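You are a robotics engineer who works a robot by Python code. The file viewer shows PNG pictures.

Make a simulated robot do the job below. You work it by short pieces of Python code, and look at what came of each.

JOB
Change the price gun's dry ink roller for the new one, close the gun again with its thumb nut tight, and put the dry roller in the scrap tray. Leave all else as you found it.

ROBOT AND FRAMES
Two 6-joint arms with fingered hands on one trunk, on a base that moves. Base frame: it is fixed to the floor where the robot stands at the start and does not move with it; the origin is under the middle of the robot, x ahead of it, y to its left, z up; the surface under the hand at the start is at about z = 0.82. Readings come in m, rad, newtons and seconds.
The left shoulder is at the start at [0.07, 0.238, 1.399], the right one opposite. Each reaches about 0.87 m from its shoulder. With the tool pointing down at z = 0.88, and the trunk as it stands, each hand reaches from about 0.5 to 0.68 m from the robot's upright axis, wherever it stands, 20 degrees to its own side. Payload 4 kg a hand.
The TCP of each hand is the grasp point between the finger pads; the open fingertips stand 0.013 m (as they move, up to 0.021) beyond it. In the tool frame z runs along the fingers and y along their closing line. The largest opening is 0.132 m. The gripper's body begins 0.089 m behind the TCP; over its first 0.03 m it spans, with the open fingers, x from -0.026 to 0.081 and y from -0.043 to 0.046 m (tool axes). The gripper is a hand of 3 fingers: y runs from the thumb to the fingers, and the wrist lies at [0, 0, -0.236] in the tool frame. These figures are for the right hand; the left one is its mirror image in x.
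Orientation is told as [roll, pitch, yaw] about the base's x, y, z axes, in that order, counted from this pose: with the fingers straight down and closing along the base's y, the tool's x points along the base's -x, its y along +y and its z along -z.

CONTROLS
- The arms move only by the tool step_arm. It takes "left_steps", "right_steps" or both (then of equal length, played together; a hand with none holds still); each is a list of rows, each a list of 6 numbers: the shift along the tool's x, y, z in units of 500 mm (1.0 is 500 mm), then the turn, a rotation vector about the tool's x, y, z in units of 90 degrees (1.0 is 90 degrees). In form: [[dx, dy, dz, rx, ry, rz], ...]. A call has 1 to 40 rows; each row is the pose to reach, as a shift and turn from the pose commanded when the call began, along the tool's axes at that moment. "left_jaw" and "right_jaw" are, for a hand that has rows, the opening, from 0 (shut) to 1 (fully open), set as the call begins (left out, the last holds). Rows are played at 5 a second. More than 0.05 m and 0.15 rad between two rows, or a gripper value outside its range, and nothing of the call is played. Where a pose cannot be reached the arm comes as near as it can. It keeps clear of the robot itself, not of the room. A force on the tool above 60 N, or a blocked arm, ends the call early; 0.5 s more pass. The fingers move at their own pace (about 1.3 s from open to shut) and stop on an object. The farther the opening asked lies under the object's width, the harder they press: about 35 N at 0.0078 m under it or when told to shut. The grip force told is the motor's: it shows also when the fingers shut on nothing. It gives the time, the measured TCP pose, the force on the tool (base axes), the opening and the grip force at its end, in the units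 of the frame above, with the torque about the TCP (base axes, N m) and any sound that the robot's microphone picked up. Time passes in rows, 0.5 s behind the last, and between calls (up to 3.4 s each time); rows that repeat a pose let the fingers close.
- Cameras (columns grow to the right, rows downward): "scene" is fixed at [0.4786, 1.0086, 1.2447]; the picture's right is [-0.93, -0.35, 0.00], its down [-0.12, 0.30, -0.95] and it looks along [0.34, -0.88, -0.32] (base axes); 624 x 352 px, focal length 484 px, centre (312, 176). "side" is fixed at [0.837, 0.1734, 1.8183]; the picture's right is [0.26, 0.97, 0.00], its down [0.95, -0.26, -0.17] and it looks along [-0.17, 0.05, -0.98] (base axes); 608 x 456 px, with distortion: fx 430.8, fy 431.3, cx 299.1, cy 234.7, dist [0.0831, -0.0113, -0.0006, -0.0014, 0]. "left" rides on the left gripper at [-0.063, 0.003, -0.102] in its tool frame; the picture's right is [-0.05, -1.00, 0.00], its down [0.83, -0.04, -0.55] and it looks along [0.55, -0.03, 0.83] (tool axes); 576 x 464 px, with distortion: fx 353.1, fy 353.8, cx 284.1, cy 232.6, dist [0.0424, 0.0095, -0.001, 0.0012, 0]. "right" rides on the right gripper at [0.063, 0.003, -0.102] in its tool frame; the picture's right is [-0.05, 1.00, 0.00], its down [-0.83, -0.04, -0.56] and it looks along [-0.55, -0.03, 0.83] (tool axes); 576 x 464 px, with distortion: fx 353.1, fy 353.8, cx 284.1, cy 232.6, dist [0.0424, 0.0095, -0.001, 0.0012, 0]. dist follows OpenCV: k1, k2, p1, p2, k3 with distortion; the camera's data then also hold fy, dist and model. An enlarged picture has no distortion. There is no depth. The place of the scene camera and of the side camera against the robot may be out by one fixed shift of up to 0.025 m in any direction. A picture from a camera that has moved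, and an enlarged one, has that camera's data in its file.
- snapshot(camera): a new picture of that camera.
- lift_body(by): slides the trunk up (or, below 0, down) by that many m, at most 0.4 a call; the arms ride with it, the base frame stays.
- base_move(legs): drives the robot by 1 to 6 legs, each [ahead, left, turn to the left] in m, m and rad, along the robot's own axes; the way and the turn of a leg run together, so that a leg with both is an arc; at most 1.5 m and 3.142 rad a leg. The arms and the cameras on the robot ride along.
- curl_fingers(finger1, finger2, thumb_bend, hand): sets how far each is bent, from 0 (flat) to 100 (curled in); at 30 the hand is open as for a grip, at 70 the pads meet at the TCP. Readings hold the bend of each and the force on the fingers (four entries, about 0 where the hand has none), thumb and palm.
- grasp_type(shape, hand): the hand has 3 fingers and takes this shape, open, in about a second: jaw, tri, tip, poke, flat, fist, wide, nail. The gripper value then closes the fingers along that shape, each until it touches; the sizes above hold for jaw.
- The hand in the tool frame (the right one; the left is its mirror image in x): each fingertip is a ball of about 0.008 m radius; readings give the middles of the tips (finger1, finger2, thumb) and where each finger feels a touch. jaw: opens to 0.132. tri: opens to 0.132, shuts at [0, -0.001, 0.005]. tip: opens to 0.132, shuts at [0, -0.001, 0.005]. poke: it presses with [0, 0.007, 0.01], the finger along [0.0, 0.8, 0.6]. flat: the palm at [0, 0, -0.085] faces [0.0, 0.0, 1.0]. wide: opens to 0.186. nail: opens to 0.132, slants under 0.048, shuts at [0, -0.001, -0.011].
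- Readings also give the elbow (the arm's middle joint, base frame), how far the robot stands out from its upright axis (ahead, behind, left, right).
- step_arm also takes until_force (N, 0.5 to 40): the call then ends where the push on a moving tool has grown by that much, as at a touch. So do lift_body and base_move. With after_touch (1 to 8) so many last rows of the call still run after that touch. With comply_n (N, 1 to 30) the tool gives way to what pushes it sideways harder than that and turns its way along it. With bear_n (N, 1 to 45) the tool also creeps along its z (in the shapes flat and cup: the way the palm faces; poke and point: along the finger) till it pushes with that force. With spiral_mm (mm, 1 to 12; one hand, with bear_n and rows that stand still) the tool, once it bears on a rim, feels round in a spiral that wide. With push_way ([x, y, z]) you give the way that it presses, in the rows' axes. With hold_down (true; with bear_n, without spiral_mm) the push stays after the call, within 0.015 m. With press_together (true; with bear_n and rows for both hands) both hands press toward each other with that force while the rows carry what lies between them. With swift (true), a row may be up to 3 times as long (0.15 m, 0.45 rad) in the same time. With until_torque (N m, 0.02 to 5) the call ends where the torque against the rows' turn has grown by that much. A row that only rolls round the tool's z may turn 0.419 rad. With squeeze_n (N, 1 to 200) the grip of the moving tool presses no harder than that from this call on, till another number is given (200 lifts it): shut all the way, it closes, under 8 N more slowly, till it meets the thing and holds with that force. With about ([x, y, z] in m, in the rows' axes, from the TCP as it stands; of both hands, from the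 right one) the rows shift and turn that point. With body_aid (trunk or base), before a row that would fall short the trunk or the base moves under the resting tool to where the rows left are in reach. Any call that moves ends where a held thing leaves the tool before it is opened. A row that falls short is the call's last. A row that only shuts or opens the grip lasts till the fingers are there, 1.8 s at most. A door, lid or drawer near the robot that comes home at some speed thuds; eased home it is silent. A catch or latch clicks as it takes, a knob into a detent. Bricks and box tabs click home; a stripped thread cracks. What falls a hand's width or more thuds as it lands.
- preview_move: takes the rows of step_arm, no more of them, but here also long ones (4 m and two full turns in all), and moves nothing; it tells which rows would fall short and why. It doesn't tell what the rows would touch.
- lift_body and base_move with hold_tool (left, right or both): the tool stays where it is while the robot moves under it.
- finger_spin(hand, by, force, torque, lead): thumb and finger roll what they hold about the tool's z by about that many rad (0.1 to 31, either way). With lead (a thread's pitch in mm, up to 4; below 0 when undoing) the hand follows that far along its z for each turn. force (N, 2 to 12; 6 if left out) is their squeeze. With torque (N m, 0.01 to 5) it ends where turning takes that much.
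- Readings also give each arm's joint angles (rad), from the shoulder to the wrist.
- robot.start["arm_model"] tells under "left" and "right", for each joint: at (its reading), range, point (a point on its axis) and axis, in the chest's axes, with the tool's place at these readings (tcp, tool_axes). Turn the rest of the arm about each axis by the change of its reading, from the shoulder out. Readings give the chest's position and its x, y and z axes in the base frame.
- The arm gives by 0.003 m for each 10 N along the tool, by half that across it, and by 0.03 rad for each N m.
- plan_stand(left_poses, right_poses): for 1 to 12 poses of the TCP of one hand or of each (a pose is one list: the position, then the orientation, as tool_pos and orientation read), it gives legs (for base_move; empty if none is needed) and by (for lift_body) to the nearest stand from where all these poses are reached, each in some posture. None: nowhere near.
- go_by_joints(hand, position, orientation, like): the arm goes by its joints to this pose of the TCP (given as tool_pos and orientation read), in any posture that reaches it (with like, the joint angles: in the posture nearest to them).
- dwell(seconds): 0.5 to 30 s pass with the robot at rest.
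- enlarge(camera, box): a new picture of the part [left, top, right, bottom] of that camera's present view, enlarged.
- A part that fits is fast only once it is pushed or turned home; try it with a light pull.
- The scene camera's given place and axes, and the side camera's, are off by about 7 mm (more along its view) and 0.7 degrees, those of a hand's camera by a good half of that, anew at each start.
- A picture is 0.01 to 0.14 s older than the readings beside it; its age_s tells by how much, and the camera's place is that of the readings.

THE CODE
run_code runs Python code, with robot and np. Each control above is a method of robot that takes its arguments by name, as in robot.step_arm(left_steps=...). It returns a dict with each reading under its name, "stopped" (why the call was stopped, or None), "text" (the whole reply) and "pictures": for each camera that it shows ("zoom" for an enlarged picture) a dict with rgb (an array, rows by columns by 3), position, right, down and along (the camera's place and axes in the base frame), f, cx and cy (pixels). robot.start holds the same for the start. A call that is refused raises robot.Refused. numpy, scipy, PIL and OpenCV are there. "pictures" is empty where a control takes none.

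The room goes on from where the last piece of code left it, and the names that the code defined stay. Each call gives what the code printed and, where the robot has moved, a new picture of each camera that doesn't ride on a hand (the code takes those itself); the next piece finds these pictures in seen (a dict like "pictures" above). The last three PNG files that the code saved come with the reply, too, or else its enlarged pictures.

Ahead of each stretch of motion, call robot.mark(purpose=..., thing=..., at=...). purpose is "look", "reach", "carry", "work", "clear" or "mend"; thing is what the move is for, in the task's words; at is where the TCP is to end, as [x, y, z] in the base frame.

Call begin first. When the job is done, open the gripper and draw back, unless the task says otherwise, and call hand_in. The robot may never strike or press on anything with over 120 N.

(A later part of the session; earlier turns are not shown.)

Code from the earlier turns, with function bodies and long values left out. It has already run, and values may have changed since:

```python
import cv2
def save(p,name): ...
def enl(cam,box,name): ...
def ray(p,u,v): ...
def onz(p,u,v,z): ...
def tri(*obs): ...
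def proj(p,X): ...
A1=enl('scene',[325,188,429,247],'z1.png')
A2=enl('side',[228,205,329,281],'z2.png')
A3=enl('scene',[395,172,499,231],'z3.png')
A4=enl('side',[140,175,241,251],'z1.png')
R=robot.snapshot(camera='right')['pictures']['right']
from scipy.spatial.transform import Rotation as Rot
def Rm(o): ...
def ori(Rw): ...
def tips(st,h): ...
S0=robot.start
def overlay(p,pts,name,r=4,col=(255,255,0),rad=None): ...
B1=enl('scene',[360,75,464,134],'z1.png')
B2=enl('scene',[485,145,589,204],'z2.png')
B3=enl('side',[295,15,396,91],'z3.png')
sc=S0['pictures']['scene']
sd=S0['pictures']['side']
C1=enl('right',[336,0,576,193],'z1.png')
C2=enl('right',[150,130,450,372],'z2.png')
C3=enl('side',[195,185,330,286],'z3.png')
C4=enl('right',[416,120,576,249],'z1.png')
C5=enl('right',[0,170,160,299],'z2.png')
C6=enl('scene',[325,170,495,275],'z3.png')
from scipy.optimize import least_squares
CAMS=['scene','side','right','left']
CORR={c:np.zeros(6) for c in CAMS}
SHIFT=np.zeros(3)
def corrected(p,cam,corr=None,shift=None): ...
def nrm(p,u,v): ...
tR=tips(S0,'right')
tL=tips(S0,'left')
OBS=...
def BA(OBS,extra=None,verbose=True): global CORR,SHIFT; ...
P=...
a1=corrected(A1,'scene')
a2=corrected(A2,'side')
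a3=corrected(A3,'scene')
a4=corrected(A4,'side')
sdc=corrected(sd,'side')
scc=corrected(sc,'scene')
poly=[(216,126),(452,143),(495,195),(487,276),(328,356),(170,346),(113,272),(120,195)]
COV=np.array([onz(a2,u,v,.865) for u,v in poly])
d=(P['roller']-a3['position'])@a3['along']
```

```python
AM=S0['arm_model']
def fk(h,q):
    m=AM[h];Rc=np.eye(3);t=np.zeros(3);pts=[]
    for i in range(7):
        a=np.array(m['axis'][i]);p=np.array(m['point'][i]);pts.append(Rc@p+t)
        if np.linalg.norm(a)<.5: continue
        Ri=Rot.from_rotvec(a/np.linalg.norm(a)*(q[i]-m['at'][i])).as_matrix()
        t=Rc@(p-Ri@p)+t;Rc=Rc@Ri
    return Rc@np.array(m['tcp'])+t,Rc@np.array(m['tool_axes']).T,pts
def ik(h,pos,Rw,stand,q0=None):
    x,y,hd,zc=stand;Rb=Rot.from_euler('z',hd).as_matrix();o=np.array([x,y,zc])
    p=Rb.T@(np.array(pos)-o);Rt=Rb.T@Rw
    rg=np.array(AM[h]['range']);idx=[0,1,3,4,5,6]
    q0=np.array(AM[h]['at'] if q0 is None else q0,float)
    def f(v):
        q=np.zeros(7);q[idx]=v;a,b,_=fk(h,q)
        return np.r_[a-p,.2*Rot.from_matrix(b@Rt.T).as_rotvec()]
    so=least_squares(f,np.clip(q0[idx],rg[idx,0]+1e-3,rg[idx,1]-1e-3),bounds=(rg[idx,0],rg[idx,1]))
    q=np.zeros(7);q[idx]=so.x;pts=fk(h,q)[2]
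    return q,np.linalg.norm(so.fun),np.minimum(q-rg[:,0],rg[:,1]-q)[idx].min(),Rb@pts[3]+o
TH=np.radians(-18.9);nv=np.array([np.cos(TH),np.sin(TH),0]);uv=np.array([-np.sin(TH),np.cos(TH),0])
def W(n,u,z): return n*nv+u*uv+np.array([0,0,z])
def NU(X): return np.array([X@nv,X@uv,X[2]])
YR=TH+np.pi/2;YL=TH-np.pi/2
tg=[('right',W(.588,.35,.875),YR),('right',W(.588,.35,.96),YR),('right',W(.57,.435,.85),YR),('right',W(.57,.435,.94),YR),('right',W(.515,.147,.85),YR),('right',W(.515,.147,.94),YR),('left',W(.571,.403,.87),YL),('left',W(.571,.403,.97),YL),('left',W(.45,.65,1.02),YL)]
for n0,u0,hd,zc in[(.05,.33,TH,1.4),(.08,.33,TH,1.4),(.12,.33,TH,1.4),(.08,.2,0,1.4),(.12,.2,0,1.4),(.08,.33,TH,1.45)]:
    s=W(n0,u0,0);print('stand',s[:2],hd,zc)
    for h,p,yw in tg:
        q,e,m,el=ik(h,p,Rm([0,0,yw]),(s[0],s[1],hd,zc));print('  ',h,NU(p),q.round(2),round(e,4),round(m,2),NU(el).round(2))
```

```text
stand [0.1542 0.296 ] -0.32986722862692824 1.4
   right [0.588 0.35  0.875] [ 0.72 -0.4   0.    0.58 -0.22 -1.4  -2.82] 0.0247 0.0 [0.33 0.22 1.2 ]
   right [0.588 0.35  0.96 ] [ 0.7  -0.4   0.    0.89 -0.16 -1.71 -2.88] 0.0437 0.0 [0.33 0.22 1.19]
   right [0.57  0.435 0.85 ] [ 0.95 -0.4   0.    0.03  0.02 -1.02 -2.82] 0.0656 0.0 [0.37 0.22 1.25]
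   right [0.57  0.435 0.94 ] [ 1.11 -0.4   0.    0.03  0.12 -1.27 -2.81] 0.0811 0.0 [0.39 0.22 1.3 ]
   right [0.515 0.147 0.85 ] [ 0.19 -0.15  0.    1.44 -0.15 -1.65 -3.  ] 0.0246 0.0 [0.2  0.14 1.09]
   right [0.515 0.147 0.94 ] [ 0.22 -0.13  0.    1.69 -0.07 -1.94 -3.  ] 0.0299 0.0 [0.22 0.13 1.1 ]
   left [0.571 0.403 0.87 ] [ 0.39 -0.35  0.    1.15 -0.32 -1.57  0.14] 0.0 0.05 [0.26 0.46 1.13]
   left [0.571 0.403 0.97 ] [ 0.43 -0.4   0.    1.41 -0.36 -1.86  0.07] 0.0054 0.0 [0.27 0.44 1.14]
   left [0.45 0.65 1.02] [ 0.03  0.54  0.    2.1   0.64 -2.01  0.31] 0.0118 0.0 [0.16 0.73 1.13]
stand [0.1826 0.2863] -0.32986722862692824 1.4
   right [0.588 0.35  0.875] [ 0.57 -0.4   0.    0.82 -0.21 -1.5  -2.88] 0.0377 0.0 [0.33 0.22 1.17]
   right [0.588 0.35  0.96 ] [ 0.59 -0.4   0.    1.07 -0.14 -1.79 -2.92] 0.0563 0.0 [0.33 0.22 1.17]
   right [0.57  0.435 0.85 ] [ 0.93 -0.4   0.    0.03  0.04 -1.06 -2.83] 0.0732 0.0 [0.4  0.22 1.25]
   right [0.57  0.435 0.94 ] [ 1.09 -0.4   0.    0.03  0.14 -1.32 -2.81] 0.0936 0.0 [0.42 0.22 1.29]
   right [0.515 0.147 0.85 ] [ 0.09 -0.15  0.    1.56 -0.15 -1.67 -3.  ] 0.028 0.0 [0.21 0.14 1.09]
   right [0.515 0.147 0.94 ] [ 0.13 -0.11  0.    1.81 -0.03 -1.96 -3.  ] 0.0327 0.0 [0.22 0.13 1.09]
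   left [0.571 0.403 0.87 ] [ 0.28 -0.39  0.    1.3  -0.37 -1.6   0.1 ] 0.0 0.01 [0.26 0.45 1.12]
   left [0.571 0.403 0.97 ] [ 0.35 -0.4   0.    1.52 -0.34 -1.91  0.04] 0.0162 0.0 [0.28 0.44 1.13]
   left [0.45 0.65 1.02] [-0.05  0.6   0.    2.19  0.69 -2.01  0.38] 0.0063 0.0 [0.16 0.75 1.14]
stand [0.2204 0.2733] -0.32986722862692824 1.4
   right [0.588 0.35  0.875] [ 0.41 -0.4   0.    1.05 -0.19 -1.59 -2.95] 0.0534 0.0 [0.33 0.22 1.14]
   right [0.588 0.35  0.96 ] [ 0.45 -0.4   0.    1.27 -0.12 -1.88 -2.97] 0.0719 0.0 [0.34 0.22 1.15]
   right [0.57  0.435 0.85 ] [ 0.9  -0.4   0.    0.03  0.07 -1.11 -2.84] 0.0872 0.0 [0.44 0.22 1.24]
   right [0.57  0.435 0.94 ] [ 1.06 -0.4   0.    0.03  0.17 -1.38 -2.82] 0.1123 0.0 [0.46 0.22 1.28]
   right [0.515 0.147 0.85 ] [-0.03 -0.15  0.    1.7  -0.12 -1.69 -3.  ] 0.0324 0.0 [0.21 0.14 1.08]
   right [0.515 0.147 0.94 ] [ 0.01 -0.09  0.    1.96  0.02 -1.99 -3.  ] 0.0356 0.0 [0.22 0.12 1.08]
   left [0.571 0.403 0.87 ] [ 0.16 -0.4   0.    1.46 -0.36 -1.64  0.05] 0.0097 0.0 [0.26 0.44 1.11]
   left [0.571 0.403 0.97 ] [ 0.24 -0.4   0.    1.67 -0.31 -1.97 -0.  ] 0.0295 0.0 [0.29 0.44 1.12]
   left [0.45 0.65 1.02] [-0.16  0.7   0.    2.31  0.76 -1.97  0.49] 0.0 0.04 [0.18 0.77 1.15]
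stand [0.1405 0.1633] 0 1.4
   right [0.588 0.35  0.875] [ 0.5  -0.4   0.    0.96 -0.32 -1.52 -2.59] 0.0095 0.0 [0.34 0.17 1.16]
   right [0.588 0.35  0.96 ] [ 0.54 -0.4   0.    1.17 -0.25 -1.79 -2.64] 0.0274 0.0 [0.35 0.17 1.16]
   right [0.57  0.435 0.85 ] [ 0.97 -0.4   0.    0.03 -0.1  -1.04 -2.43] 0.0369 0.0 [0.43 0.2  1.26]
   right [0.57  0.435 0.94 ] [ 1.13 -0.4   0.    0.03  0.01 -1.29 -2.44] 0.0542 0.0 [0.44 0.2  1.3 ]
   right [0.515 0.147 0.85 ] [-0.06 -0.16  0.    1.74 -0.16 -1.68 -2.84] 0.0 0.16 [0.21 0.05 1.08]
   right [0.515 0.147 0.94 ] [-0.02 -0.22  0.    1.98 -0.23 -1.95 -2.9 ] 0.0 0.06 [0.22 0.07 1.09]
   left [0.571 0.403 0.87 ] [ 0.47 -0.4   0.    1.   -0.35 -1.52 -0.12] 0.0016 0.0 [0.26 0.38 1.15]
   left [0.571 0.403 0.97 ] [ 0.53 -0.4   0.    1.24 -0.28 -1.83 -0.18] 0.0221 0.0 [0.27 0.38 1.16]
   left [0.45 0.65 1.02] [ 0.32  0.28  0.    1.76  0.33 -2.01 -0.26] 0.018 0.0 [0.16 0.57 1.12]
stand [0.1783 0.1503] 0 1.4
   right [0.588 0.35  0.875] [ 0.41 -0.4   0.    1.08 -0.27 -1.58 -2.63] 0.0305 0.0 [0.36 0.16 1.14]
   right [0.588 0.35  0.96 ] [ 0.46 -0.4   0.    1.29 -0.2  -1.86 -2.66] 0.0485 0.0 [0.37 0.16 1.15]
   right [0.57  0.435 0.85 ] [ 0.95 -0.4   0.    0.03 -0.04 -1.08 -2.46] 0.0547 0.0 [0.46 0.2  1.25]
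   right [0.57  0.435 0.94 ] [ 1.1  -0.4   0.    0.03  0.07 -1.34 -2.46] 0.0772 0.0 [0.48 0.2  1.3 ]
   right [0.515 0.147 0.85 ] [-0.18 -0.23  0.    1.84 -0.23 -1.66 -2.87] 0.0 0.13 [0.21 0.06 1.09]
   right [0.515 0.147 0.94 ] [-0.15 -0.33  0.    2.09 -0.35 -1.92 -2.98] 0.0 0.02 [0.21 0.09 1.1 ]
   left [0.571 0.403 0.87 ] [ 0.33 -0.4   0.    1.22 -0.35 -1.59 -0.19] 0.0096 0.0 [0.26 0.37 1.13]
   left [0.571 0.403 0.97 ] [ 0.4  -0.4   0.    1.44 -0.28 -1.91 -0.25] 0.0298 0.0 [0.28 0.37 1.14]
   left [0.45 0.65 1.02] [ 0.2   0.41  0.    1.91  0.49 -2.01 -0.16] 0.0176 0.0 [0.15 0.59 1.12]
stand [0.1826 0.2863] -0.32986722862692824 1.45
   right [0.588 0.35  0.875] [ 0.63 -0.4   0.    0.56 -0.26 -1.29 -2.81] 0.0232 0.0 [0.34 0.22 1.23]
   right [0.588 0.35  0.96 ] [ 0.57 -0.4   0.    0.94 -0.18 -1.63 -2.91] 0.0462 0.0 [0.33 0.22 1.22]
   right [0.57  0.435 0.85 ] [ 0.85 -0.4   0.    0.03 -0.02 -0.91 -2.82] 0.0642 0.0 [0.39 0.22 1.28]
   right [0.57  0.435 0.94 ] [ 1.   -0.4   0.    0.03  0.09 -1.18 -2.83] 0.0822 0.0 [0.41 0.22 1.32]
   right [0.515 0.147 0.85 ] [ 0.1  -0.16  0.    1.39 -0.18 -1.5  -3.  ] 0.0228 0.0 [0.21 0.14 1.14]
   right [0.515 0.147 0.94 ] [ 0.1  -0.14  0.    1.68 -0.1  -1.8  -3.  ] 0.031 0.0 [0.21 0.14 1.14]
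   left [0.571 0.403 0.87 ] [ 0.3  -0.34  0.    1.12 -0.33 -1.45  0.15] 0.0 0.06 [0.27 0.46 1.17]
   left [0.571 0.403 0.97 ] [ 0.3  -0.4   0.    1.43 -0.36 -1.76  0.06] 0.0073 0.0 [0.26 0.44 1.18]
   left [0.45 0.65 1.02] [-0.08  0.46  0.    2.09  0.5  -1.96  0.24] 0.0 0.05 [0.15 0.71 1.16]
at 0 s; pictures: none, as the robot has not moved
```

```python
tg=[W(.588,.35,.875),W(.58,.435,.85),W(.58,.435,.96),W(.515,.147,.85),W(.515,.147,.95),W(.585,.15,.845),W(.585,.15,.96),W(.5,.45,.845),W(.5,.45,.93)]
qn=[.4,0,0,1.2,0,-1.6,0]
out=[]
for hd in (TH,0,.2,.4):
  for n0 in (.0,.04,.08,.12):
    for u0 in (.3,.4,.5,.6):
        s=W(n0,u0,0);ms=[];es=[]
        for p in tg:
            q,e,m,el=ik('right',p,Rm([0,0,YL]),(s[0],s[1],hd,1.4),qn);ms.append(m);es.append(e)
            if e>.002: break
        if max(es)<.002: out.append((min(ms),hd,n0,u0,s[:2],np.round(ms,2)))
for o in sorted(out,key=lambda o:-o[0])[:12]: print(o)
```

```text
(np.float64(0.11216624926334057), np.float64(-0.32986722862692824), 0.04, 0.6, array([0.2322, 0.5547]), array([0.38, 0.25, 0.13, 0.5 , 0.25, 0.62, 0.26, 0.17, 0.11]))
(np.float64(0.09916828846617709), 0, 0.0, 0.6, array([0.1944, 0.5677]), array([0.4 , 0.42, 0.1 , 0.78, 0.62, 0.7 , 0.51, 0.36, 0.11]))
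(np.float64(0.09425019991079597), 0.2, 0.0, 0.3, array([0.0972, 0.2838]), array([0.35, 0.28, 0.18, 0.47, 0.3 , 0.48, 0.23, 0.15, 0.09]))
(np.float64(0.09166217075583782), 0, 0.0, 0.5, array([0.162, 0.473]), array([0.35, 0.42, 0.09, 0.62, 0.58, 0.58, 0.36, 0.32, 0.1 ]))
(np.float64(0.0600327024892493), np.float64(-0.32986722862692824), 0.08, 0.6, array([0.27  , 0.5417]), array([0.32, 0.23, 0.08, 0.5 , 0.29, 0.54, 0.22, 0.14, 0.06]))
(np.float64(0.05015782044357714), 0, 0.0, 0.4, array([0.1296, 0.3784]), array([0.37, 0.24, 0.17, 0.45, 0.25, 0.49, 0.19, 0.11, 0.05]))
(np.float64(0.03943218735795706), 0, 0.04, 0.5, array([0.1998, 0.4601]), array([0.3 , 0.37, 0.04, 0.69, 0.62, 0.59, 0.45, 0.27, 0.09]))
(np.float64(5.9189427192851696e-08), 0.2, 0.04, 0.3, array([0.135 , 0.2709]), array([0.31, 0.23, 0.13, 0.48, 0.34, 0.47, 0.25, 0.07, 0.  ]))
(np.float64(8.534309370311632e-10), np.float64(-0.32986722862692824), 0.12, 0.6, array([0.3079, 0.5288]), array([0.27, 0.2 , 0.05, 0.53, 0.38, 0.51, 0.23, 0.1 , 0.  ]))
at 0 s; pictures: none, as the robot has not moved
```

```python
out=[]
for zc in (1.4,1.46):
 for hd in (0,.15,.3,.45):
  for n0 in (-.08,-.04,.0,.04):
    for u0 in (.1,.2,.3,.4,.5):
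        s=W(n0,u0,0);ms=[];es=[];q4=[]
        for p in tg:
            q,e,m,el=ik('right',p,Rm([0,0,YL]),(s[0],s[1],hd,zc),qn);ms.append(m);es.append(e);q4.append(q[3])
            if e>.002: break
        if max(es)<.002: out.append((round(min(ms),2),zc,hd,n0,u0,s[:2],np.round(ms,2),round(min(q4),2)))
for o in sorted(out,key=lambda o:-o[0])[:20]: print(o)
print('tray')
for hd in (0,.2,.4,.6):
  for n0 in (.2,.28):
    for u0 in (.5,.6,.68):
        s=W(n0,u0,0);rr=[ik('right',W(.906,.728,z),Rm([0,0,YL]),(s[0],s[1],hd,1.46),qn) for z in(.85,1.0,1.12)]
        print(hd,n0,u0,[(round(r[1],3),round(r[2],2)) for r in rr],NU(rr[0][3]))
```

```text
(np.float64(0.36), 1.46, 0.3, -0.08, 0.5, array([0.0863, 0.499 ]), array([0.66, 0.71, 0.36, 0.92, 0.42, 0.37, 0.77, 0.61, 0.36]), np.float64(0.41))
(np.float64(0.34), 1.46, 0.45, -0.08, 0.3, array([0.0215, 0.3097]), array([0.63, 0.34, 0.39, 0.83, 0.67, 0.81, 0.67, 0.52, 0.36]), np.float64(0.38))
(np.float64(0.33), 1.46, 0.3, -0.08, 0.4, array([0.0539, 0.4043]), array([0.63, 0.55, 0.36, 0.83, 0.79, 0.74, 0.61, 0.53, 0.33]), np.float64(0.58))
(np.float64(0.32), 1.46, 0, -0.04, 0.5, array([0.1241, 0.486 ]), array([0.6 , 0.44, 0.34, 0.72, 0.51, 0.44, 0.46, 0.37, 0.32]), np.float64(0.48))
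(np.float64(0.32), 1.46, 0.15, -0.04, 0.4, array([0.0917, 0.3914]), array([0.58, 0.43, 0.34, 0.7 , 0.54, 0.74, 0.45, 0.33, 0.32]), np.float64(0.61))
(np.float64(0.31), 1.46, 0.3, -0.04, 0.3, array([0.0593, 0.2968]), array([0.57, 0.34, 0.37, 0.68, 0.53, 0.71, 0.46, 0.32, 0.31]), np.float64(0.37))
(np.float64(0.31), 1.46, 0.45, -0.04, 0.3, array([0.0593, 0.2968]), array([0.56, 0.58, 0.31, 0.77, 0.48, 0.82, 0.77, 0.47, 0.31]), np.float64(0.81))
(np.float64(0.29), 1.46, 0.15, -0.04, 0.5, array([0.1241, 0.486 ]), array([0.59, 0.6 , 0.29, 0.84, 0.78, 0.69, 0.61, 0.53, 0.29]), np.float64(0.72))
(np.float64(0.29), 1.46, 0.3, -0.04, 0.4, array([0.0917, 0.3914]), array([0.56, 0.59, 0.29, 0.85, 0.55, 0.82, 0.7 , 0.49, 0.29]), np.float64(0.91))
(np.float64(0.27), 1.46, 0, 0.0, 0.5, array([0.162, 0.473]), array([0.54, 0.42, 0.27, 0.73, 0.58, 0.76, 0.46, 0.33, 0.29]), np.float64(0.87))
(np.float64(0.26), 1.46, 0.15, 0.0, 0.4, array([0.1296, 0.3784]), array([0.52, 0.4 , 0.27, 0.72, 0.62, 0.71, 0.48, 0.29, 0.26]), np.float64(0.92))
(np.float64(0.26), 1.46, 0.45, 0.0, 0.2, array([0.0648, 0.1892]), array([0.54, 0.4 , 0.37, 0.65, 0.49, 0.67, 0.46, 0.28, 0.26]), np.float64(0.45))
(np.float64(0.24), 1.4, 0.45, -0.04, 0.2, array([0.0269, 0.2022]), array([0.42, 0.45, 0.26, 0.54, 0.46, 0.55, 0.37, 0.33, 0.24]), np.float64(0.6))
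(np.float64(0.24), 1.46, 0.15, 0.0, 0.5, array([0.162, 0.473]), array([0.54, 0.58, 0.24, 0.84, 0.5 , 0.83, 0.71, 0.49, 0.27]), np.float64(1.0))
(np.float64(0.24), 1.46, 0.3, 0.0, 0.3, array([0.0972, 0.2838]), array([0.52, 0.39, 0.3 , 0.69, 0.58, 0.69, 0.48, 0.27, 0.24]), np.float64(0.79))
(np.float64(0.23), 1.4, 0.3, -0.08, 0.3, array([0.0215, 0.3097]), array([0.47, 0.45, 0.28, 0.56, 0.44, 0.58, 0.33, 0.37, 0.23]), np.float64(0.49))
(np.float64(0.23), 1.46, 0.45, 0.0, 0.3, array([0.0972, 0.2838]), array([0.52, 0.55, 0.26, 0.65, 0.23, 0.84, 0.6 , 0.42, 0.28]), np.float64(1.03))
(np.float64(0.22), 1.46, 0, 0.04, 0.5, array([0.1998, 0.4601]), array([0.49, 0.4 , 0.22, 0.76, 0.69, 0.73, 0.51, 0.29, 0.26]), np.float64(1.1))
(np.float64(0.2), 1.4, 0.15, -0.08, 0.4, array([0.0539, 0.4043]), array([0.47, 0.46, 0.25, 0.57, 0.41, 0.61, 0.32, 0.37, 0.2 ]), np.float64(0.65))
(np.float64(0.19), 1.4, 0, -0.08, 0.5, array([0.0863, 0.499 ]), array([0.51, 0.46, 0.25, 0.58, 0.37, 0.47, 0.35, 0.39, 0.19]), np.float64(0.5))
tray
0 0.2 0.5 [(np.float64(0.124), np.float64(0.13)), (np.float64(0.074), np.float64(0.1)), (np.float64(0.053), np.float64(0.08))] [0.5576 0.4612 1.2908]
0 0.2 0.6 [(np.float64(0.086), np.float64(0.15)), (np.float64(0.037), np.float64(0.15)), (np.float64(0.017), np.float64(0.15))] [0.5736 0.5322 1.2861]
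0 0.2 0.68 [(np.float64(0.062), np.float64(0.15)), (np.float64(0.014), np.float64(0.15)), (np.float64(0.0), np.float64(0.31))] [0.5854 0.5845 1.2827]
0 0.28 0.5 [(np.float64(0.082), np.float64(0.07)), (np.float64(0.033), np.float64(0.03)), (np.float64(0.013), np.float64(0.01))] [0.6221 0.4748 1.2856]
0 0.28 0.6 [(np.float64(0.043), np.float64(0.15)), (np.float64(0.0), np.float64(0.14)), (np.float64(0.0), np.float64(0.1))] [0.6401 0.5456 1.2798]
0 0.28 0.68 [(np.float64(0.018), np.float64(0.15)), (np.float64(0.0), np.float64(0.25)), (np.float64(0.0), np.float64(0.02))] [0.654  0.5966 1.2754]
0.2 0.2 0.5 [(np.float64(0.091), np.float64(0.15)), (np.float64(0.041), np.float64(0.15)), (np.float64(0.021), np.float64(0.15))] [0.594  0.4908 1.2866]
0.2 0.2 0.6 [(np.float64(0.055), np.float64(0.15)), (np.float64(0.006), np.float64(0.15)), (np.float64(0.0), np.float64(0.24))] [0.6108 0.5595 1.2816]
0.2 0.2 0.68 [(np.float64(0.033), np.float64(0.15)), (np.float64(0.0), np.float64(0.44)), (np.float64(0.0), np.float64(0.09))] [0.623  0.6094 1.2781]
0.2 0.28 0.5 [(np.float64(0.051), np.float64(0.15)), (np.float64(0.002), np.float64(0.15)), (np.float64(0.0), np.float64(0.19))] [0.6574 0.5052 1.281 ]
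0.2 0.28 0.6 [(np.float64(0.013), np.float64(0.15)), (np.float64(0.0), np.float64(0.32)), (np.float64(0.002), np.float64(0.0))] [0.6764 0.5735 1.2744]
0.2 0.28 0.68 [(np.float64(0.0), np.float64(0.46)), (np.float64(0.0), np.float64(0.22)), (np.float64(0.024), np.float64(0.0))] [0.649  0.5964 1.217 ]
0.4 0.2 0.5 [(np.float64(0.059), np.float64(0.15)), (np.float64(0.011), np.float64(0.15)), (np.float64(0.0), np.float64(0.29))] [0.6258 0.5237 1.2823]
0.4 0.2 0.6 [(np.float64(0.026), np.float64(0.15)), (np.float64(0.0), np.float64(0.4)), (np.float64(0.0), np.float64(0.07))] [0.6431 0.5892 1.2769]
0.4 0.2 0.68 [(np.float64(0.007), np.float64(0.15)), (np.float64(0.0), np.float64(0.32)), (np.float64(0.0), np.float64(0.01))] [0.6551 0.6359 1.2732]
0.4 0.28 0.5 [(np.float64(0.02), np.float64(0.15)), (np.float64(0.0), np.float64(0.36)), (np.float64(0.0), np.float64(0.03))] [0.6883 0.5387 1.2759]
0.4 0.28 0.6 [(np.float64(0.0), np.float64(0.54)), (np.float64(0.0), np.float64(0.21)), (np.float64(0.024), np.float64(0.0))] [0.6652 0.5623 1.2088]
0.4 0.28 0.68 [(np.float64(0.0), np.float64(0.65)), (np.float64(0.0), np.float64(0.19)), (np.float64(0.018), np.float64(0.0))] [0.648  0.5704 1.1815]
0.6 0.2 0.5 [(np.float64(0.032), np.float64(0.15)), (np.float64(0.0), np.float64(0.44)), (np.float64(0.0), np.float64(0.11))] [0.652  0.5576 1.2779]
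0.6 0.2 0.6 [(np.float64(0.002), np.float64(0.15)), (np.float64(0.0), np.float64(0.34)), (np.float64(0.0), np.float64(0.05))] [0.6691 0.619  1.2724]
0.6 0.2 0.68 [(np.float64(0.0), np.float64(0.64)), (np.float64(0.0), np.float64(0.38)), (np.float64(0.0), np.float64(0.16))] [0.6468 0.6056 1.2214]
0.6 0.28 0.5 [(np.float64(0.0), np.float64(0.49)), (np.float64(0.0), np.float64(0.25)), (np.float64(0.014), np.float64(0.0))] [0.693  0.5422 1.2296]
0.6 0.28 0.6 [(np.float64(0.0), np.float64(0.66)), (np.float64(0.0), np.float64(0.24)), (np.float64(0.005), np.float64(0.0))] [0.6746 0.5347 1.1838]
0.6 0.28 0.68 [(np.float64(0.0), np.float64(0.68)), (np.float64(0.0), np.float64(0.38)), (np.float64(0.0), np.float64(0.27))] [0.6731 0.538  1.1867]
at 0 s; pictures: none, as the robot has not moved
```

```python
ST=dict(S0)
def upd(r,show=True):
    global ST
    ST.update({k:v for k,v in r.items() if k not in('pictures',)})
    if show:
        print('t',r.get('time'),'stop',r.get('stopped'),'| pos',np.array(r['right_tool_pos']),'nu',NU(np.array(r['right_tool_pos'])),'ori',r['right_orientation'],'F',r['right_ft_force'],'T',r['right_ft_torque'],'w',r['right_width'],'grip',r['right_grip_force'],'ff',r['right_finger forces'])
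        for l in r['text'].split('\n'):
            if not (l.startswith('left_') or l.startswith('right_') or l.startswith('chest') or l.startswith('time') or l.startswith('trunk') or l.startswith('stands') or l.startswith('robot x')): print('   >',l)
    return r
def leg_to(x,y,hd):
    x0,y0,h0=ST['robot x, y, heading'];th=hd-h0
    d=Rot.from_euler('z',-h0).apply([x-x0,y-y0,0])[:2]
    V=np.eye(2) if abs(th)<1e-6 else np.array([[np.sin(th),-(1-np.cos(th))],[1-np.cos(th),np.sin(th)]])/th
    a=np.linalg.solve(V,d);return [float(a[0]),float(a[1]),float(th)]
def cur(): return np.array(ST['right_tool_pos']),Rm(ST['right_orientation'])
def rows_for(way,Rt=None,v=.035,w=.13,rot_until=1.0,blend=.03,start=None,nmin=2):
    p0,Rw0=cur() if start is None else start
    pts=[p0]+[np.array(a,float) for a in way]
    dense=[pts[0]]
    for i in range(1,len(pts)-1):
        a,b,c=pts[i-1],pts[i],pts[i+1];la,lc=np.linalg.norm(b-a),np.linalg.norm(c-b)
        s=b+(a-b)/la*min(blend,la/2);e=b+(c-b)/lc*min(blend,lc/2)
        dense+=[(1-t)**2*s+2*t*(1-t)*b+t*t*e for t in np.linspace(0,1,9)]
    dense=np.array(dense+[pts[-1]]);L=np.r_[0,np.cumsum(np.linalg.norm(np.diff(dense,axis=0),axis=1)+1e-9)]
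    rv=np.zeros(3) if Rt is None else Rot.from_matrix(Rw0.T@Rt).as_rotvec()
    def prof(t,a=.25):
        vm=1/(1-a);return np.where(t<a,vm*t*t/(2*a),np.where(t>1-a,1-vm*(1-t)**2/(2*a),vm*(t-a/2)))
    n=max(nmin,int(np.ceil(max(L[-1]/v,np.linalg.norm(rv)/w/rot_until)/.75)))
    rows=[]
    for t in np.arange(1,n+1)/n:
        s=prof(t)*L[-1];p=np.array([np.interp(s,L,dense[:,k]) for k in range(3)])
        rows.append([float(x) for x in np.r_[Rw0.T@(p-p0)/.5,rv*prof(min(1,t/rot_until))/(np.pi/2)]])
    return rows
def go(way,Rt=None,jaw=None,v=.035,w=.13,rot_until=1.0,blend=.03,nmin=2,**kw):
    rows=rows_for(way,Rt,v,w,rot_until,blend,nmin=nmin)
    if jaw is not None: kw['right_jaw']=float(jaw)
    return upd(robot.step_arm(right_steps=rows,**kw))
def snap(name,cam='right'):
    p=robot.snapshot(camera=cam)['pictures'][cam];save(p,name);return p
RY=Rm([0,0,YL])
lg=leg_to(.040,.224,.45);print(lg)
robot.mark(purpose='reach',thing='thumb nut',at=[.670,.141,.873])
upd(robot.base_move(legs=[lg]))
r=upd(robot.grasp_type(shape='tip',hand='right'))
print(r['text'])
```

```text
[0.0862268752285657, 0.211255504384477, 0.449]
t 2.4 stop None | pos [0.617  0.4407 1.0294] nu [0.441  0.6168 1.0294] ori [-0.003, 0.003, 0.465] F [0.5, -0.1, -0.4] T [0.01, -0.01, 0.01] w 0.1319 grip 0.1 ff [0.0, 0.0, 0.0, 0.0, 0.0, 0.0]
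t 3.3 stop None | pos [0.6181 0.4396 1.0308] nu [0.4424 0.6161 1.0308] ori [-0.003, 0.003, 0.465] F [0.4, 0.3, 0.1] T [0.03, -0.02, 0.0] w 0.1319 grip 0.1 ff [0.0, 0.0, 0.1, 0.0, 0.0, 0.1]
time: 3.3
left_tool_pos: [0.2308, 0.746, 1.0611]
left_orientation: [-0.005, 0.001, 0.468]
left_ft_force: [0.3, 0.0, 0.4]
left_ft_torque: [-0.01, 0.01, -0.02]
left_width: 0.1317
left_grip_force: 0.0
left_shape: jaw
left_bend: [30.0, 30.0, 30.0]
left_finger forces: [0.0, 0.1, 0.0, 0.0, 0.0, 0.0]
left_fingertips: [[-0.0112, 0.0742, 0.0043], [0.0117, 0.0741, 0.0048], [-0.0003, -0.0752, 0.0043]]
left_joint angles: [0.11, 0.806, 0.0, 2.07, 0.916, -2.009, 1.962]
left_elbow: [-0.0634, 0.6959, 1.1838]
right_tool_pos: [0.6181, 0.4396, 1.0308]
right_orientation: [-0.003, 0.003, 0.465]
right_ft_force: [0.4, 0.3, 0.1]
right_ft_torque: [0.03, -0.02, 0.0]
right_width: 0.1319
right_grip_force: 0.1
right_shape: tip
right_bend: [30.0, 30.0, 30.0]
right_finger forces: [0.0, 0.0, 0.1, 0.0, 0.0, 0.1]
right_fingertips: [[0.0118, 0.0738, 0.0059], [-0.0114, 0.0738, 0.0051], [0.0004, -0.0753, 0.0039]]
right_joint angles: [0.806, -0.337, 0.0, 1.018, -0.241, -1.845, -1.389]
right_elbow: [0.3736, 0.2411, 1.2119]
trunk travel left (down, up): [-0.844, 0.096]
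robot x, y, heading: [0.0365, 0.2225, 0.466]
stands out: [0.661, 0.249, 0.548, 0.306]
chest position: [0.0398, 0.2264, 1.398]
chest axes: [[0.8936, 0.4488, -0.0026], [-0.4488, 0.8936, -0.0011], [0.0018, 0.0021, 1.0]]
at 3 s; pictures: scene, side
```

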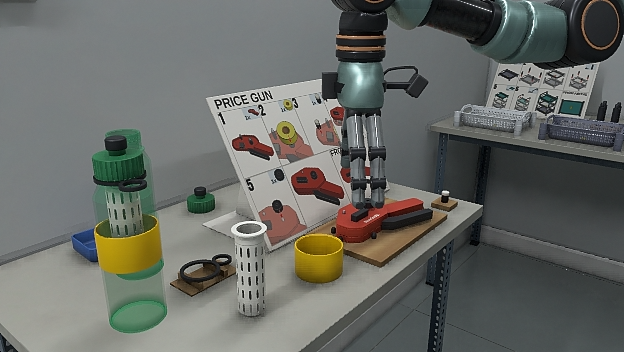

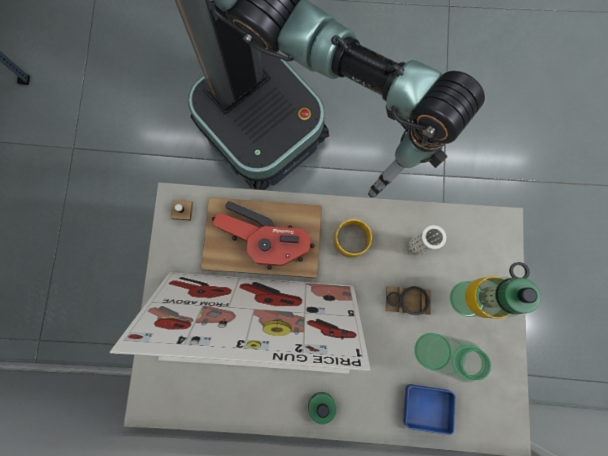

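```python
H0=snap('z1.png')
rows=rows_for([W(.575,.41,.95)],RY)
print(len(rows),robot.preview_move(right_steps=rows)['text'])
```

```text
25 every row is in reach
right fingertips at the last pose, as now bent (base frame): [[0.75, 0.189, 0.945], [0.742, 0.166, 0.945], [0.605, 0.226, 0.946]]
at 3 s; pictures: scene, side, z1.png
```

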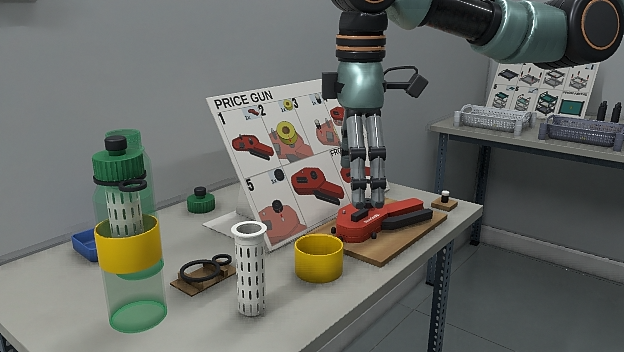

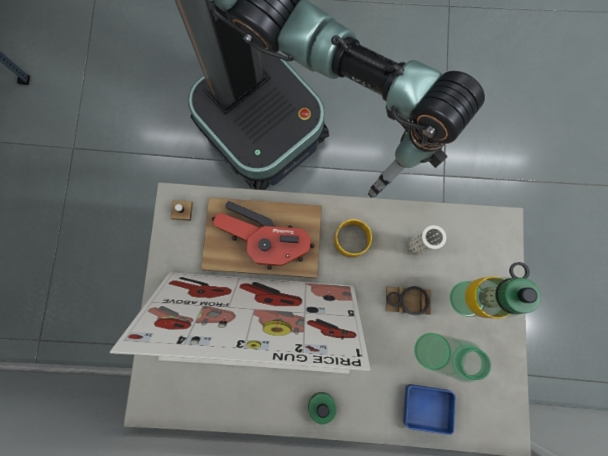

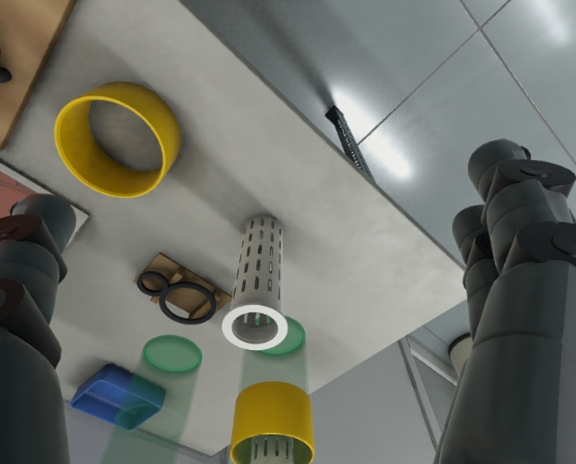

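```python
S1=dict(ST)
robot.mark(purpose='reach',thing='thumb nut',at=[.670,.141,.873])
r=go([W(.575,.41,.95)],RY,jaw=.36)
print(r['right_fingertips'],r['right_joint angles'],r['chest position'])
S2=dict(ST)
H1=snap('z1.png')
E1=enl('right',[170,30,410,223],'z2.png')
E2=enl('scene',[310,140,450,250],'z3.png')
```

```text
t 9.3 stop None | pos [0.6756 0.2013 0.9508] nu [0.574  0.4093 0.9508] ori [-0.005, 0.0, -1.902] F [0.0, 0.7, -0.3] T [-0.01, -0.04, 0.0] w 0.0478 grip 0.1 ff [0.0, 0.0, 0.0, 0.0, 0.0, 0.1]
   > right joints allow a turn about the tool's z of: [2.269, -3.665]
[[0.0121, 0.0324, 0.0049], [-0.0118, 0.0322, 0.0045], [-0.0002, -0.0328, 0.004]] [0.499, 0.166, 0.0, 1.33, 0.152, -1.833, 0.757] [0.0387, 0.226, 1.3983]
at 9 s; pictures: scene, side, z1.png, z2.png, z3.png
```

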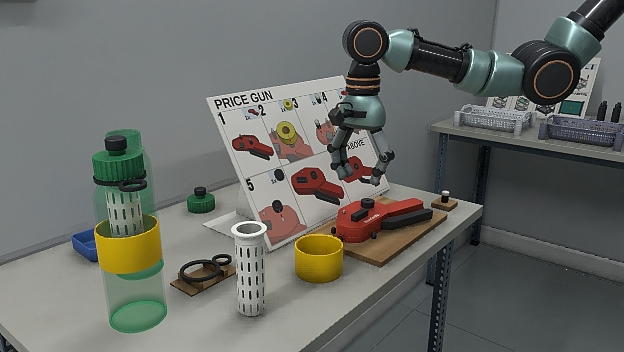

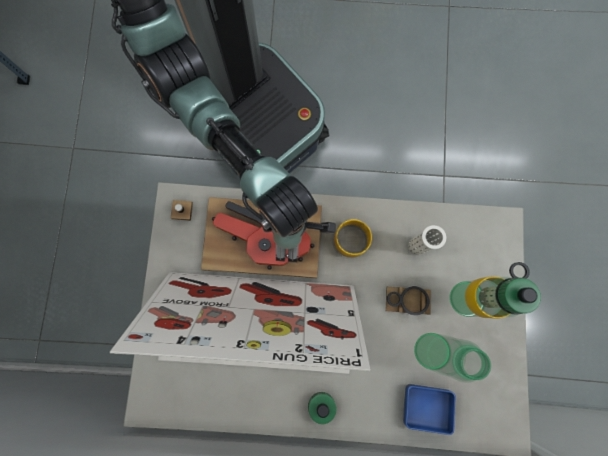

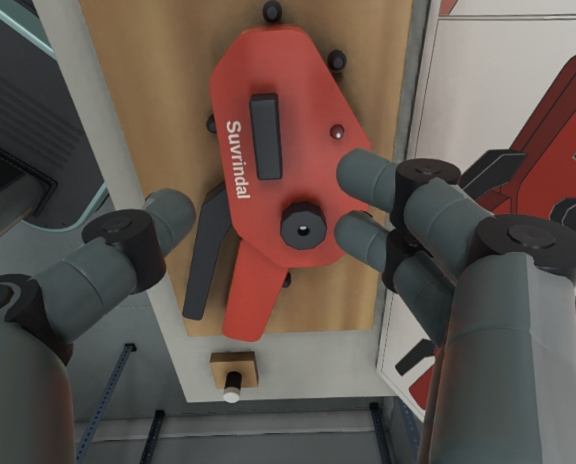

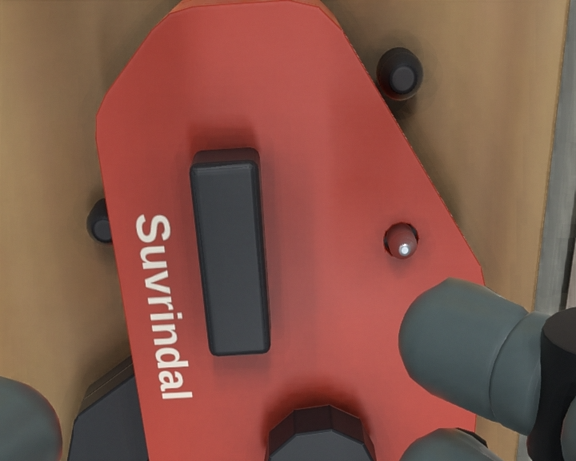

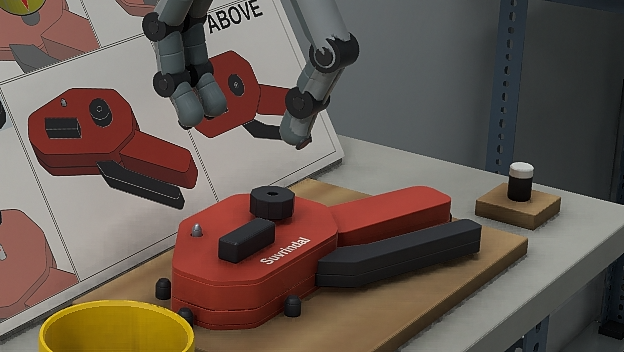

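```python
E3=enl('right',[270,135,430,264],'z1.png')
E4=enl('right',[110,150,270,279],'z2.png')
E5=enl('right',[170,280,390,457],'z3.png')
for p in (E3,E4): print([proj(corrected(p,'right'),X) for X in tips(S2,'right')],p['f'])
```

```text
[array([341.8507, 150.5492]), array([322.4485, 370.9321]), array([-348.5951,  304.85  ])] 1267.7
[array([910.287 ,  97.1986]), array([890.9093, 317.3035]), array([220.7126, 251.3047])] 1266.1
at 9 s; pictures: z1.png, z2.png, z3.png
```

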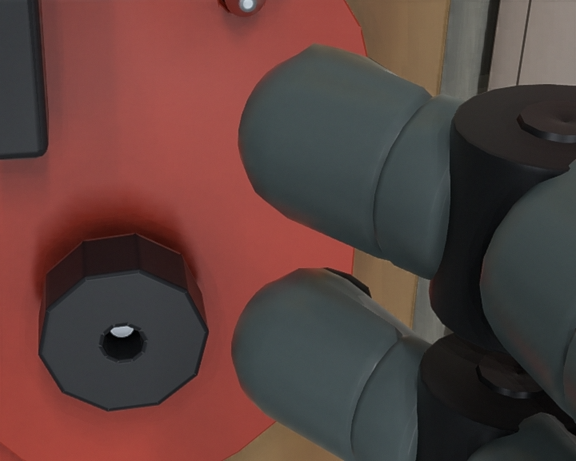

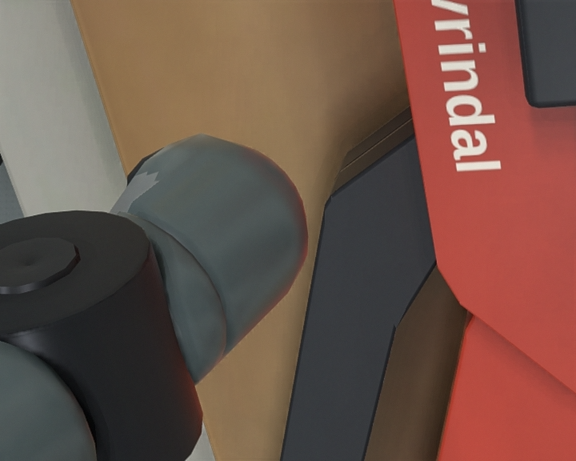

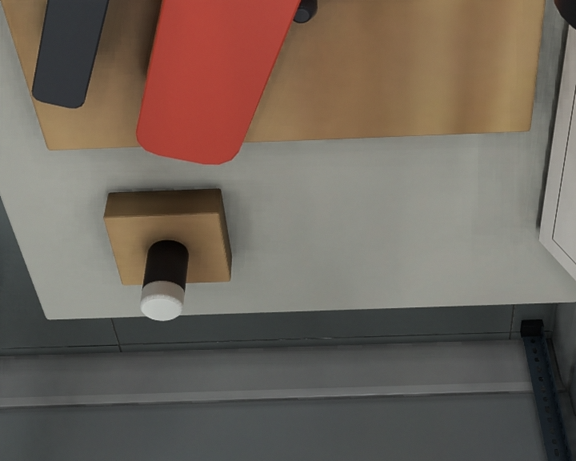

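```python
E6=enl('scene',[310,145,414,204],'z1.png')
E7=enl('side',[228,205,329,281],'z2.png')
E8=enl('right',[200,0,360,129],'z3.png')
print([proj(corrected(E6,'scene'),X) for X in tips(S2,'right')]);print([proj(corrected(E7,'side'),X) for X in tips(S2,'right')])
```

```text
[array([179.4804, 182.9498]), array([224.8278, 163.1365]), array([379.5244, 214.4989])]
[array([409.4219, 274.0676]), array([339.333, 268.075]), array([388.1396,  83.3701])]
at 9 s; pictures: z1.png, z2.png, z3.png
```

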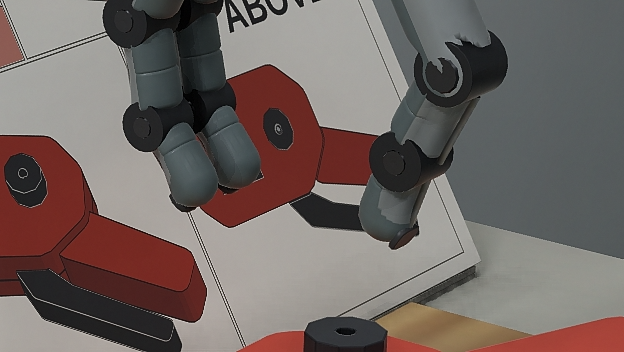

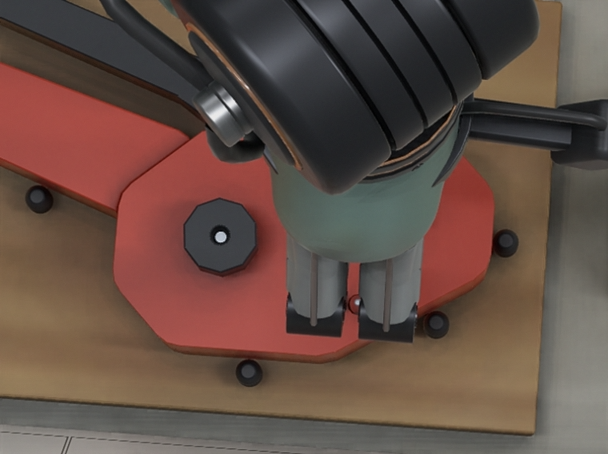

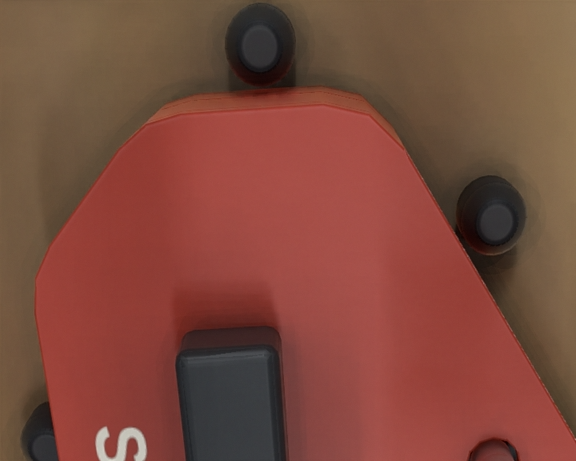

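```python
T0=np.zeros(3)
OBS0=[o+(0,) for o in OBS]   # last entry: 0 = robot data from the start stand
t2=tips(S2,'right')
OBS1=[('right',E3,t2[0],326,134,5),('right',E3,t2[1],310,347,5),('right',E4,t2[2],221,224,5),
('scene',E6,t2[0],192,181,2),('scene',E6,t2[1],236,162,2),('scene',E6,t2[2],385,215,2.5),
('right',E3,'nut',123,341,1.5),('right',E1,'pin',404.5,249,1.5),('right',E1,'pegB',402,77,1.5),('right',E8,'pegB',494.5,222,2),('right',E8,'pegC',259,47,2),
('right',E5,'roller',161,307,1.5),('right',E5,'b1',48,150,1.5),('right',E5,'b3',530,130,1.5),('right',E5,'tc',47,320,1.5),('right',E5,'pegD',302,14,2),
('right',E5,'blk',104,216,1.5),('scene',A3,'blk',328,210,1.5),('side',A4,'blk',310,157,3),
('right',H0,'white',255,327,.7),('scene',sc,'white',249.5,229,.7),('side',sd,'white',434,237,.7),
('right',H0,'yellow',110.5,146,1.5),('scene',sc,'yellow',319,245,.7),('side',sd,'yellow',354,237,.7)]
OBS1=[o+(1,) for o in OBS1]
def BA(OBS,extra=None,verbose=True,P0=None):
    global CORR,SHIFT,T0
    names=sorted({o[2] for o in OBS if isinstance(o[2],str)})
    X0=[]
    for n in names:
        ob=[(corrected(o[1],o[0]),o[3],o[4]) for o in OBS if isinstance(o[2],str) and o[2]==n]
        X0.append(tri(*ob)[0])
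    N=[nrm(o[1],o[3],o[4]) for o in OBS]
    def un(x): return {c:x[6*i:6*i+6] for i,c in enumerate(CAMS)},x[24:27],x[27:30],dict(zip(names,x[30:].reshape(-1,3)))
    def res(x):
        corr,s,t0,P=un(x);r=[];cache={};Rz=Rot.from_euler('z',t0[2]).as_matrix();tt=np.array([t0[0],t0[1],0])
        for o,n in zip(OBS,N):
            k=id(o[1])
            if k not in cache:
                q=corrected(o[1],o[0],corr,s)
                if o[0] in('scene','side') or o[6]==0:
                    q['position']=Rz@q['position']+tt
                    for a in('right','down','along'): q[a]=Rz@q[a]
                cache[k]=q
            q=cache[k];X=(P[o[2]] if isinstance(o[2],str) else (Rz@o[2]+tt if o[6]==0 else o[2]))-q['position']
            z=X@q['along'];r+=list((np.array([X@q['right'],X@q['down']])/z-n)*o[1]['f']/o[5])
        for c in CAMS:
            k=1 if c in('scene','side') else .6
            r+=list(corr[c][:3]/(np.array([.004,.004,.006])*k))+list(corr[c][3:]/(.008*k))
        r+=list(s/.015)+list(t0/[.006,.006,.01])
        if extra: r+=extra(P)
        return np.array(r)
    x0=np.concatenate([CORR[c] for c in CAMS]+[SHIFT,T0]+X0)
    so=least_squares(res,x0,x_scale=1e-3,loss='soft_l1',f_scale=1.5)
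    CORR,SHIFT,T0,P=un(so.x)
    if verbose:
        print('cost',so.cost,'shift',SHIFT,'T0',T0);[print(c,CORR[c]) for c in CAMS[:3]]
        for i,o in enumerate(OBS):
            if np.abs(so.fun[2*i:2*i+2]).max()>1.8: print('res',i,o[0],o[2],so.fun[2*i:2*i+2])
        for n in names: print(n,P[n],NU(P[n]))
    return P
def C(p,cam='right'):
    q=corrected(p,cam)
    if cam!='right':
        Rz=Rot.from_euler('z',T0[2]).as_matrix();q['position']=Rz@q['position']+[T0[0],T0[1],0]
        for a in('right','down','along'): q[a]=Rz@q[a]
    return q
EX=lambda P:[(P['b1'][2]-P['b2'][2])/.0005,(P['b1'][2]-P['b3'][2])/.0005,(P['tc'][2]-P['tc2'][2])/.0005]+[(P['pegA'][2]-P[k][2])/.0005 for k in('pegB','pegC','pegD','pegE')]
P=BA(OBS0+OBS1,EX)
```

```text
cost 25.512048571287053 shift [-0.0138  0.0015 -0.006 ] T0 [0.0029 0.0007 0.006 ]
scene [-0.      0.0027 -0.0026 -0.0009  0.0062  0.0005]
side [-0.0017 -0.     -0.0038 -0.003   0.0053 -0.0094]
right [ 0.006   0.0025  0.0012  0.0009  0.004  -0.001 ]
b1 [0.5247 0.0452 0.8322] [0.4818 0.2128 0.8322]
b2 [0.6079 0.295  0.832 ] [0.4796 0.476  0.832 ]
b3 [ 0.6851 -0.0078  0.8323] [0.6507 0.2145 0.8323]
blk [0.5247 0.0047 0.8324] [0.4949 0.1744 0.8324]
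cBR [ 0.673  -0.0793  0.8252] [0.6624 0.143  0.8252]
cTL [0.9457 0.2711 1.0882] [0.8069 0.5628 1.0882]
cTR [ 0.8143 -0.1265  1.0865] [0.8114 0.1441 1.0865]
nut [0.6726 0.1463 0.8805] [0.589  0.3563 0.8805]
pegA [0.6416 0.2112 0.8445] [0.5386 0.4076 0.8445]
pegB [0.7195 0.2165 0.8444] [0.6105 0.4378 0.8444]
pegC [0.6957 0.2498 0.8445] [0.5772 0.4617 0.8445]
pegD [0.6352 0.081  0.8441] [0.5747 0.2824 0.8441]
pegE [0.5796 0.0462 0.8446] [0.5334 0.2315 0.8446]
pin [0.7079 0.1892 0.8716] [0.6085 0.4083 0.8716]
roller [ 0.5386 -0.0228  0.856 ] [0.5169 0.1529 0.856 ]
tc [ 0.457  -0.0638  0.8202] [0.4531 0.0876 0.8202]
tc2 [ 0.9679 -0.234   0.8202] [0.9915 0.0921 0.8202]
white [0.7541 0.4843 0.9543] [0.5566 0.7025 0.9543]
yellow [0.7033 0.3409 0.8696] [0.5549 0.5503 0.8696]
at 9 s; pictures: none, as the robot has not moved
```

```python
nx,ny=P['nut'][:2]
r=go([[nx,ny,.93],[nx,ny,.897]],RY,v=.03)
S3=dict(ST)
H2=snap('z1.png')
F1=enl('right',[180,130,420,323],'z2.png')
F2=enl('scene',[325,175,429,234],'z3.png')
print(proj(C(F1),P['nut']),[proj(C(F1),X) for X in tips(S3,'right')],[proj(C(F2,'scene'),X) for X in tips(S3,'right')],proj(C(H2),P['pin']),proj(C(H2),P['roller']))
```

```text
t 10.5 stop None | pos [0.6738 0.1477 0.8959] nu [0.5896 0.358  0.8959] ori [0.003, 0.003, -1.902] F [0.3, 0.1, 0.6] T [0.02, 0.04, 0.04] w 0.0478 grip 0.0 ff [0.0, 0.1, 0.0, 0.0, 0.1, 0.1]
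   > right joints allow a turn about the tool's z of: [2.269, -3.665]
[202.6845 149.6608] [array([434.874 ,  82.7264]), array([422.929 , 232.6404]), array([-23.458 , 186.9998])] [array([150.647 , 109.5506]), array([192.1159,  89.4296]), array([337.4912, 143.7092])] [314.4381  23.8096] [191.2295 427.5256]
at 10 s; pictures: scene, side, z1.png, z2.png, z3.png
```

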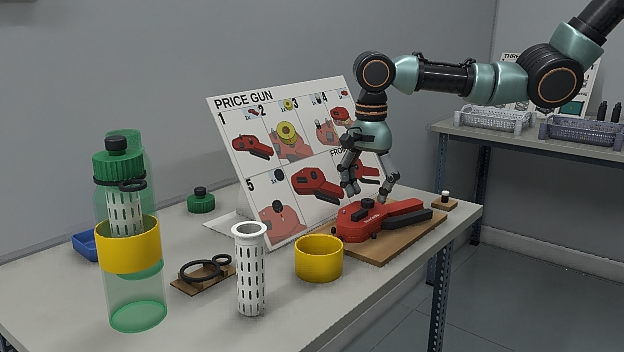

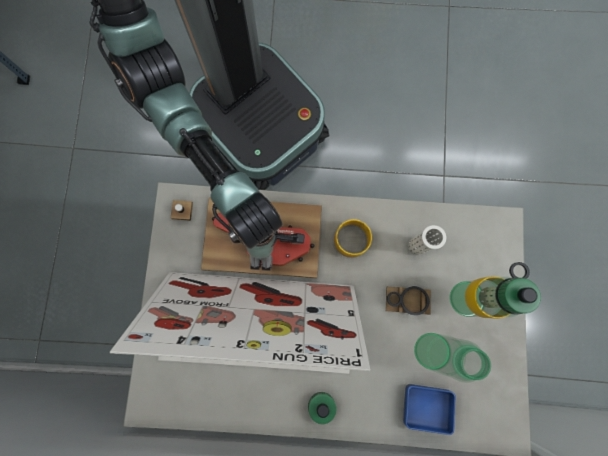

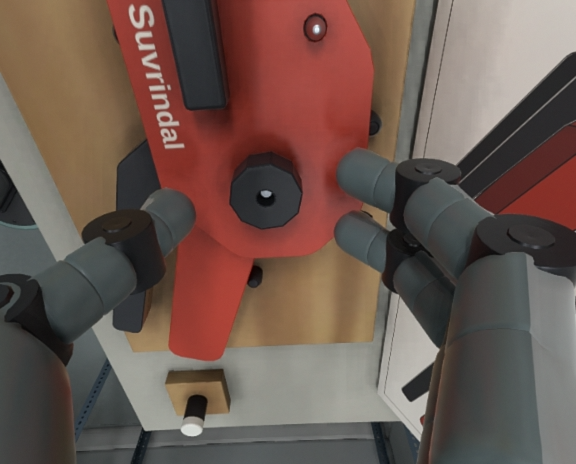

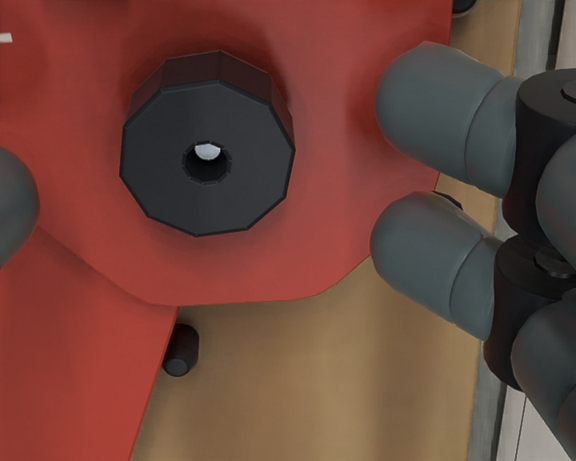

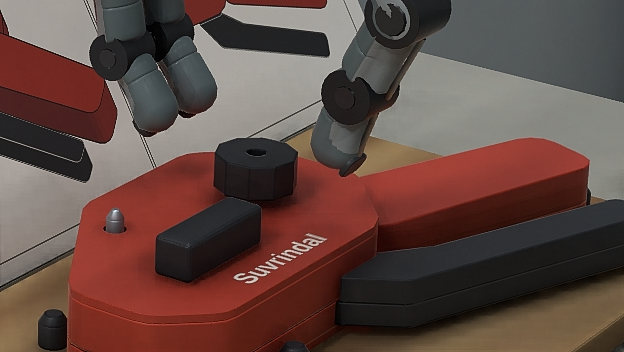

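```python
r=robot.snapshot(camera='right');print(r.keys());print(r['text'])
def tool_from_cam(p):
    return None
for S,p in((S0,R),(S1,H0),(S2,H1),(S2,E3),(S3,H2),(S3,F1),(S3,r['pictures']['right'])):
    Rw=Rm(S['right_orientation']);print(Rw.T@(p['position']-np.array(S['right_tool_pos'])),Rw.T@p['along'],Rw.T@p['right'],p['position'])
print(S2['right_fingertips'],S3['right_fingertips'])
```

```text
dict_keys(['stopped', 'text', 'taken', 'pictures'])
taken
[ 0.0626  0.0036 -0.1015] [-0.5558 -0.0303  0.8307] [-0.053   0.9985  0.001 ] [ 0.5545 -0.0633  1.1328]
[ 0.0616  0.0038 -0.1019] [-0.5541 -0.0275  0.8319] [-0.0516  0.9987 -0.0014] [0.5615 0.4158 1.1329]
[ 0.0638  0.0035 -0.1006] [-0.5557 -0.0284  0.831 ] [-0.0532  0.9986 -0.0015] [0.7001 0.2603 1.0514]
[ 0.0638  0.0035 -0.1006] [-0.5557 -0.0284  0.831 ] [-0.0532  0.9986 -0.0015] [0.7001 0.2603 1.0514]
[ 0.0617  0.0036 -0.1022] [-0.554  -0.029   0.8321] [-0.0534  0.9987 -0.0008] [0.6969 0.2047 0.9983]
[ 0.0617  0.0036 -0.1022] [-0.554  -0.029   0.8321] [-0.0534  0.9987 -0.0008] [0.6969 0.2047 0.9983]
[ 0.0617  0.0036 -0.1022] [-0.554  -0.029   0.8321] [-0.0534  0.9987 -0.0008] [0.6969 0.2047 0.9983]
[[0.0121, 0.0324, 0.0049], [-0.0118, 0.0322, 0.0045], [-0.0002, -0.0328, 0.004]] [[0.0121, 0.0324, 0.0049], [-0.0118, 0.0322, 0.0045], [-0.0002, -0.0328, 0.004]]
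at 10 s; pictures: none, as the robot has not moved
```

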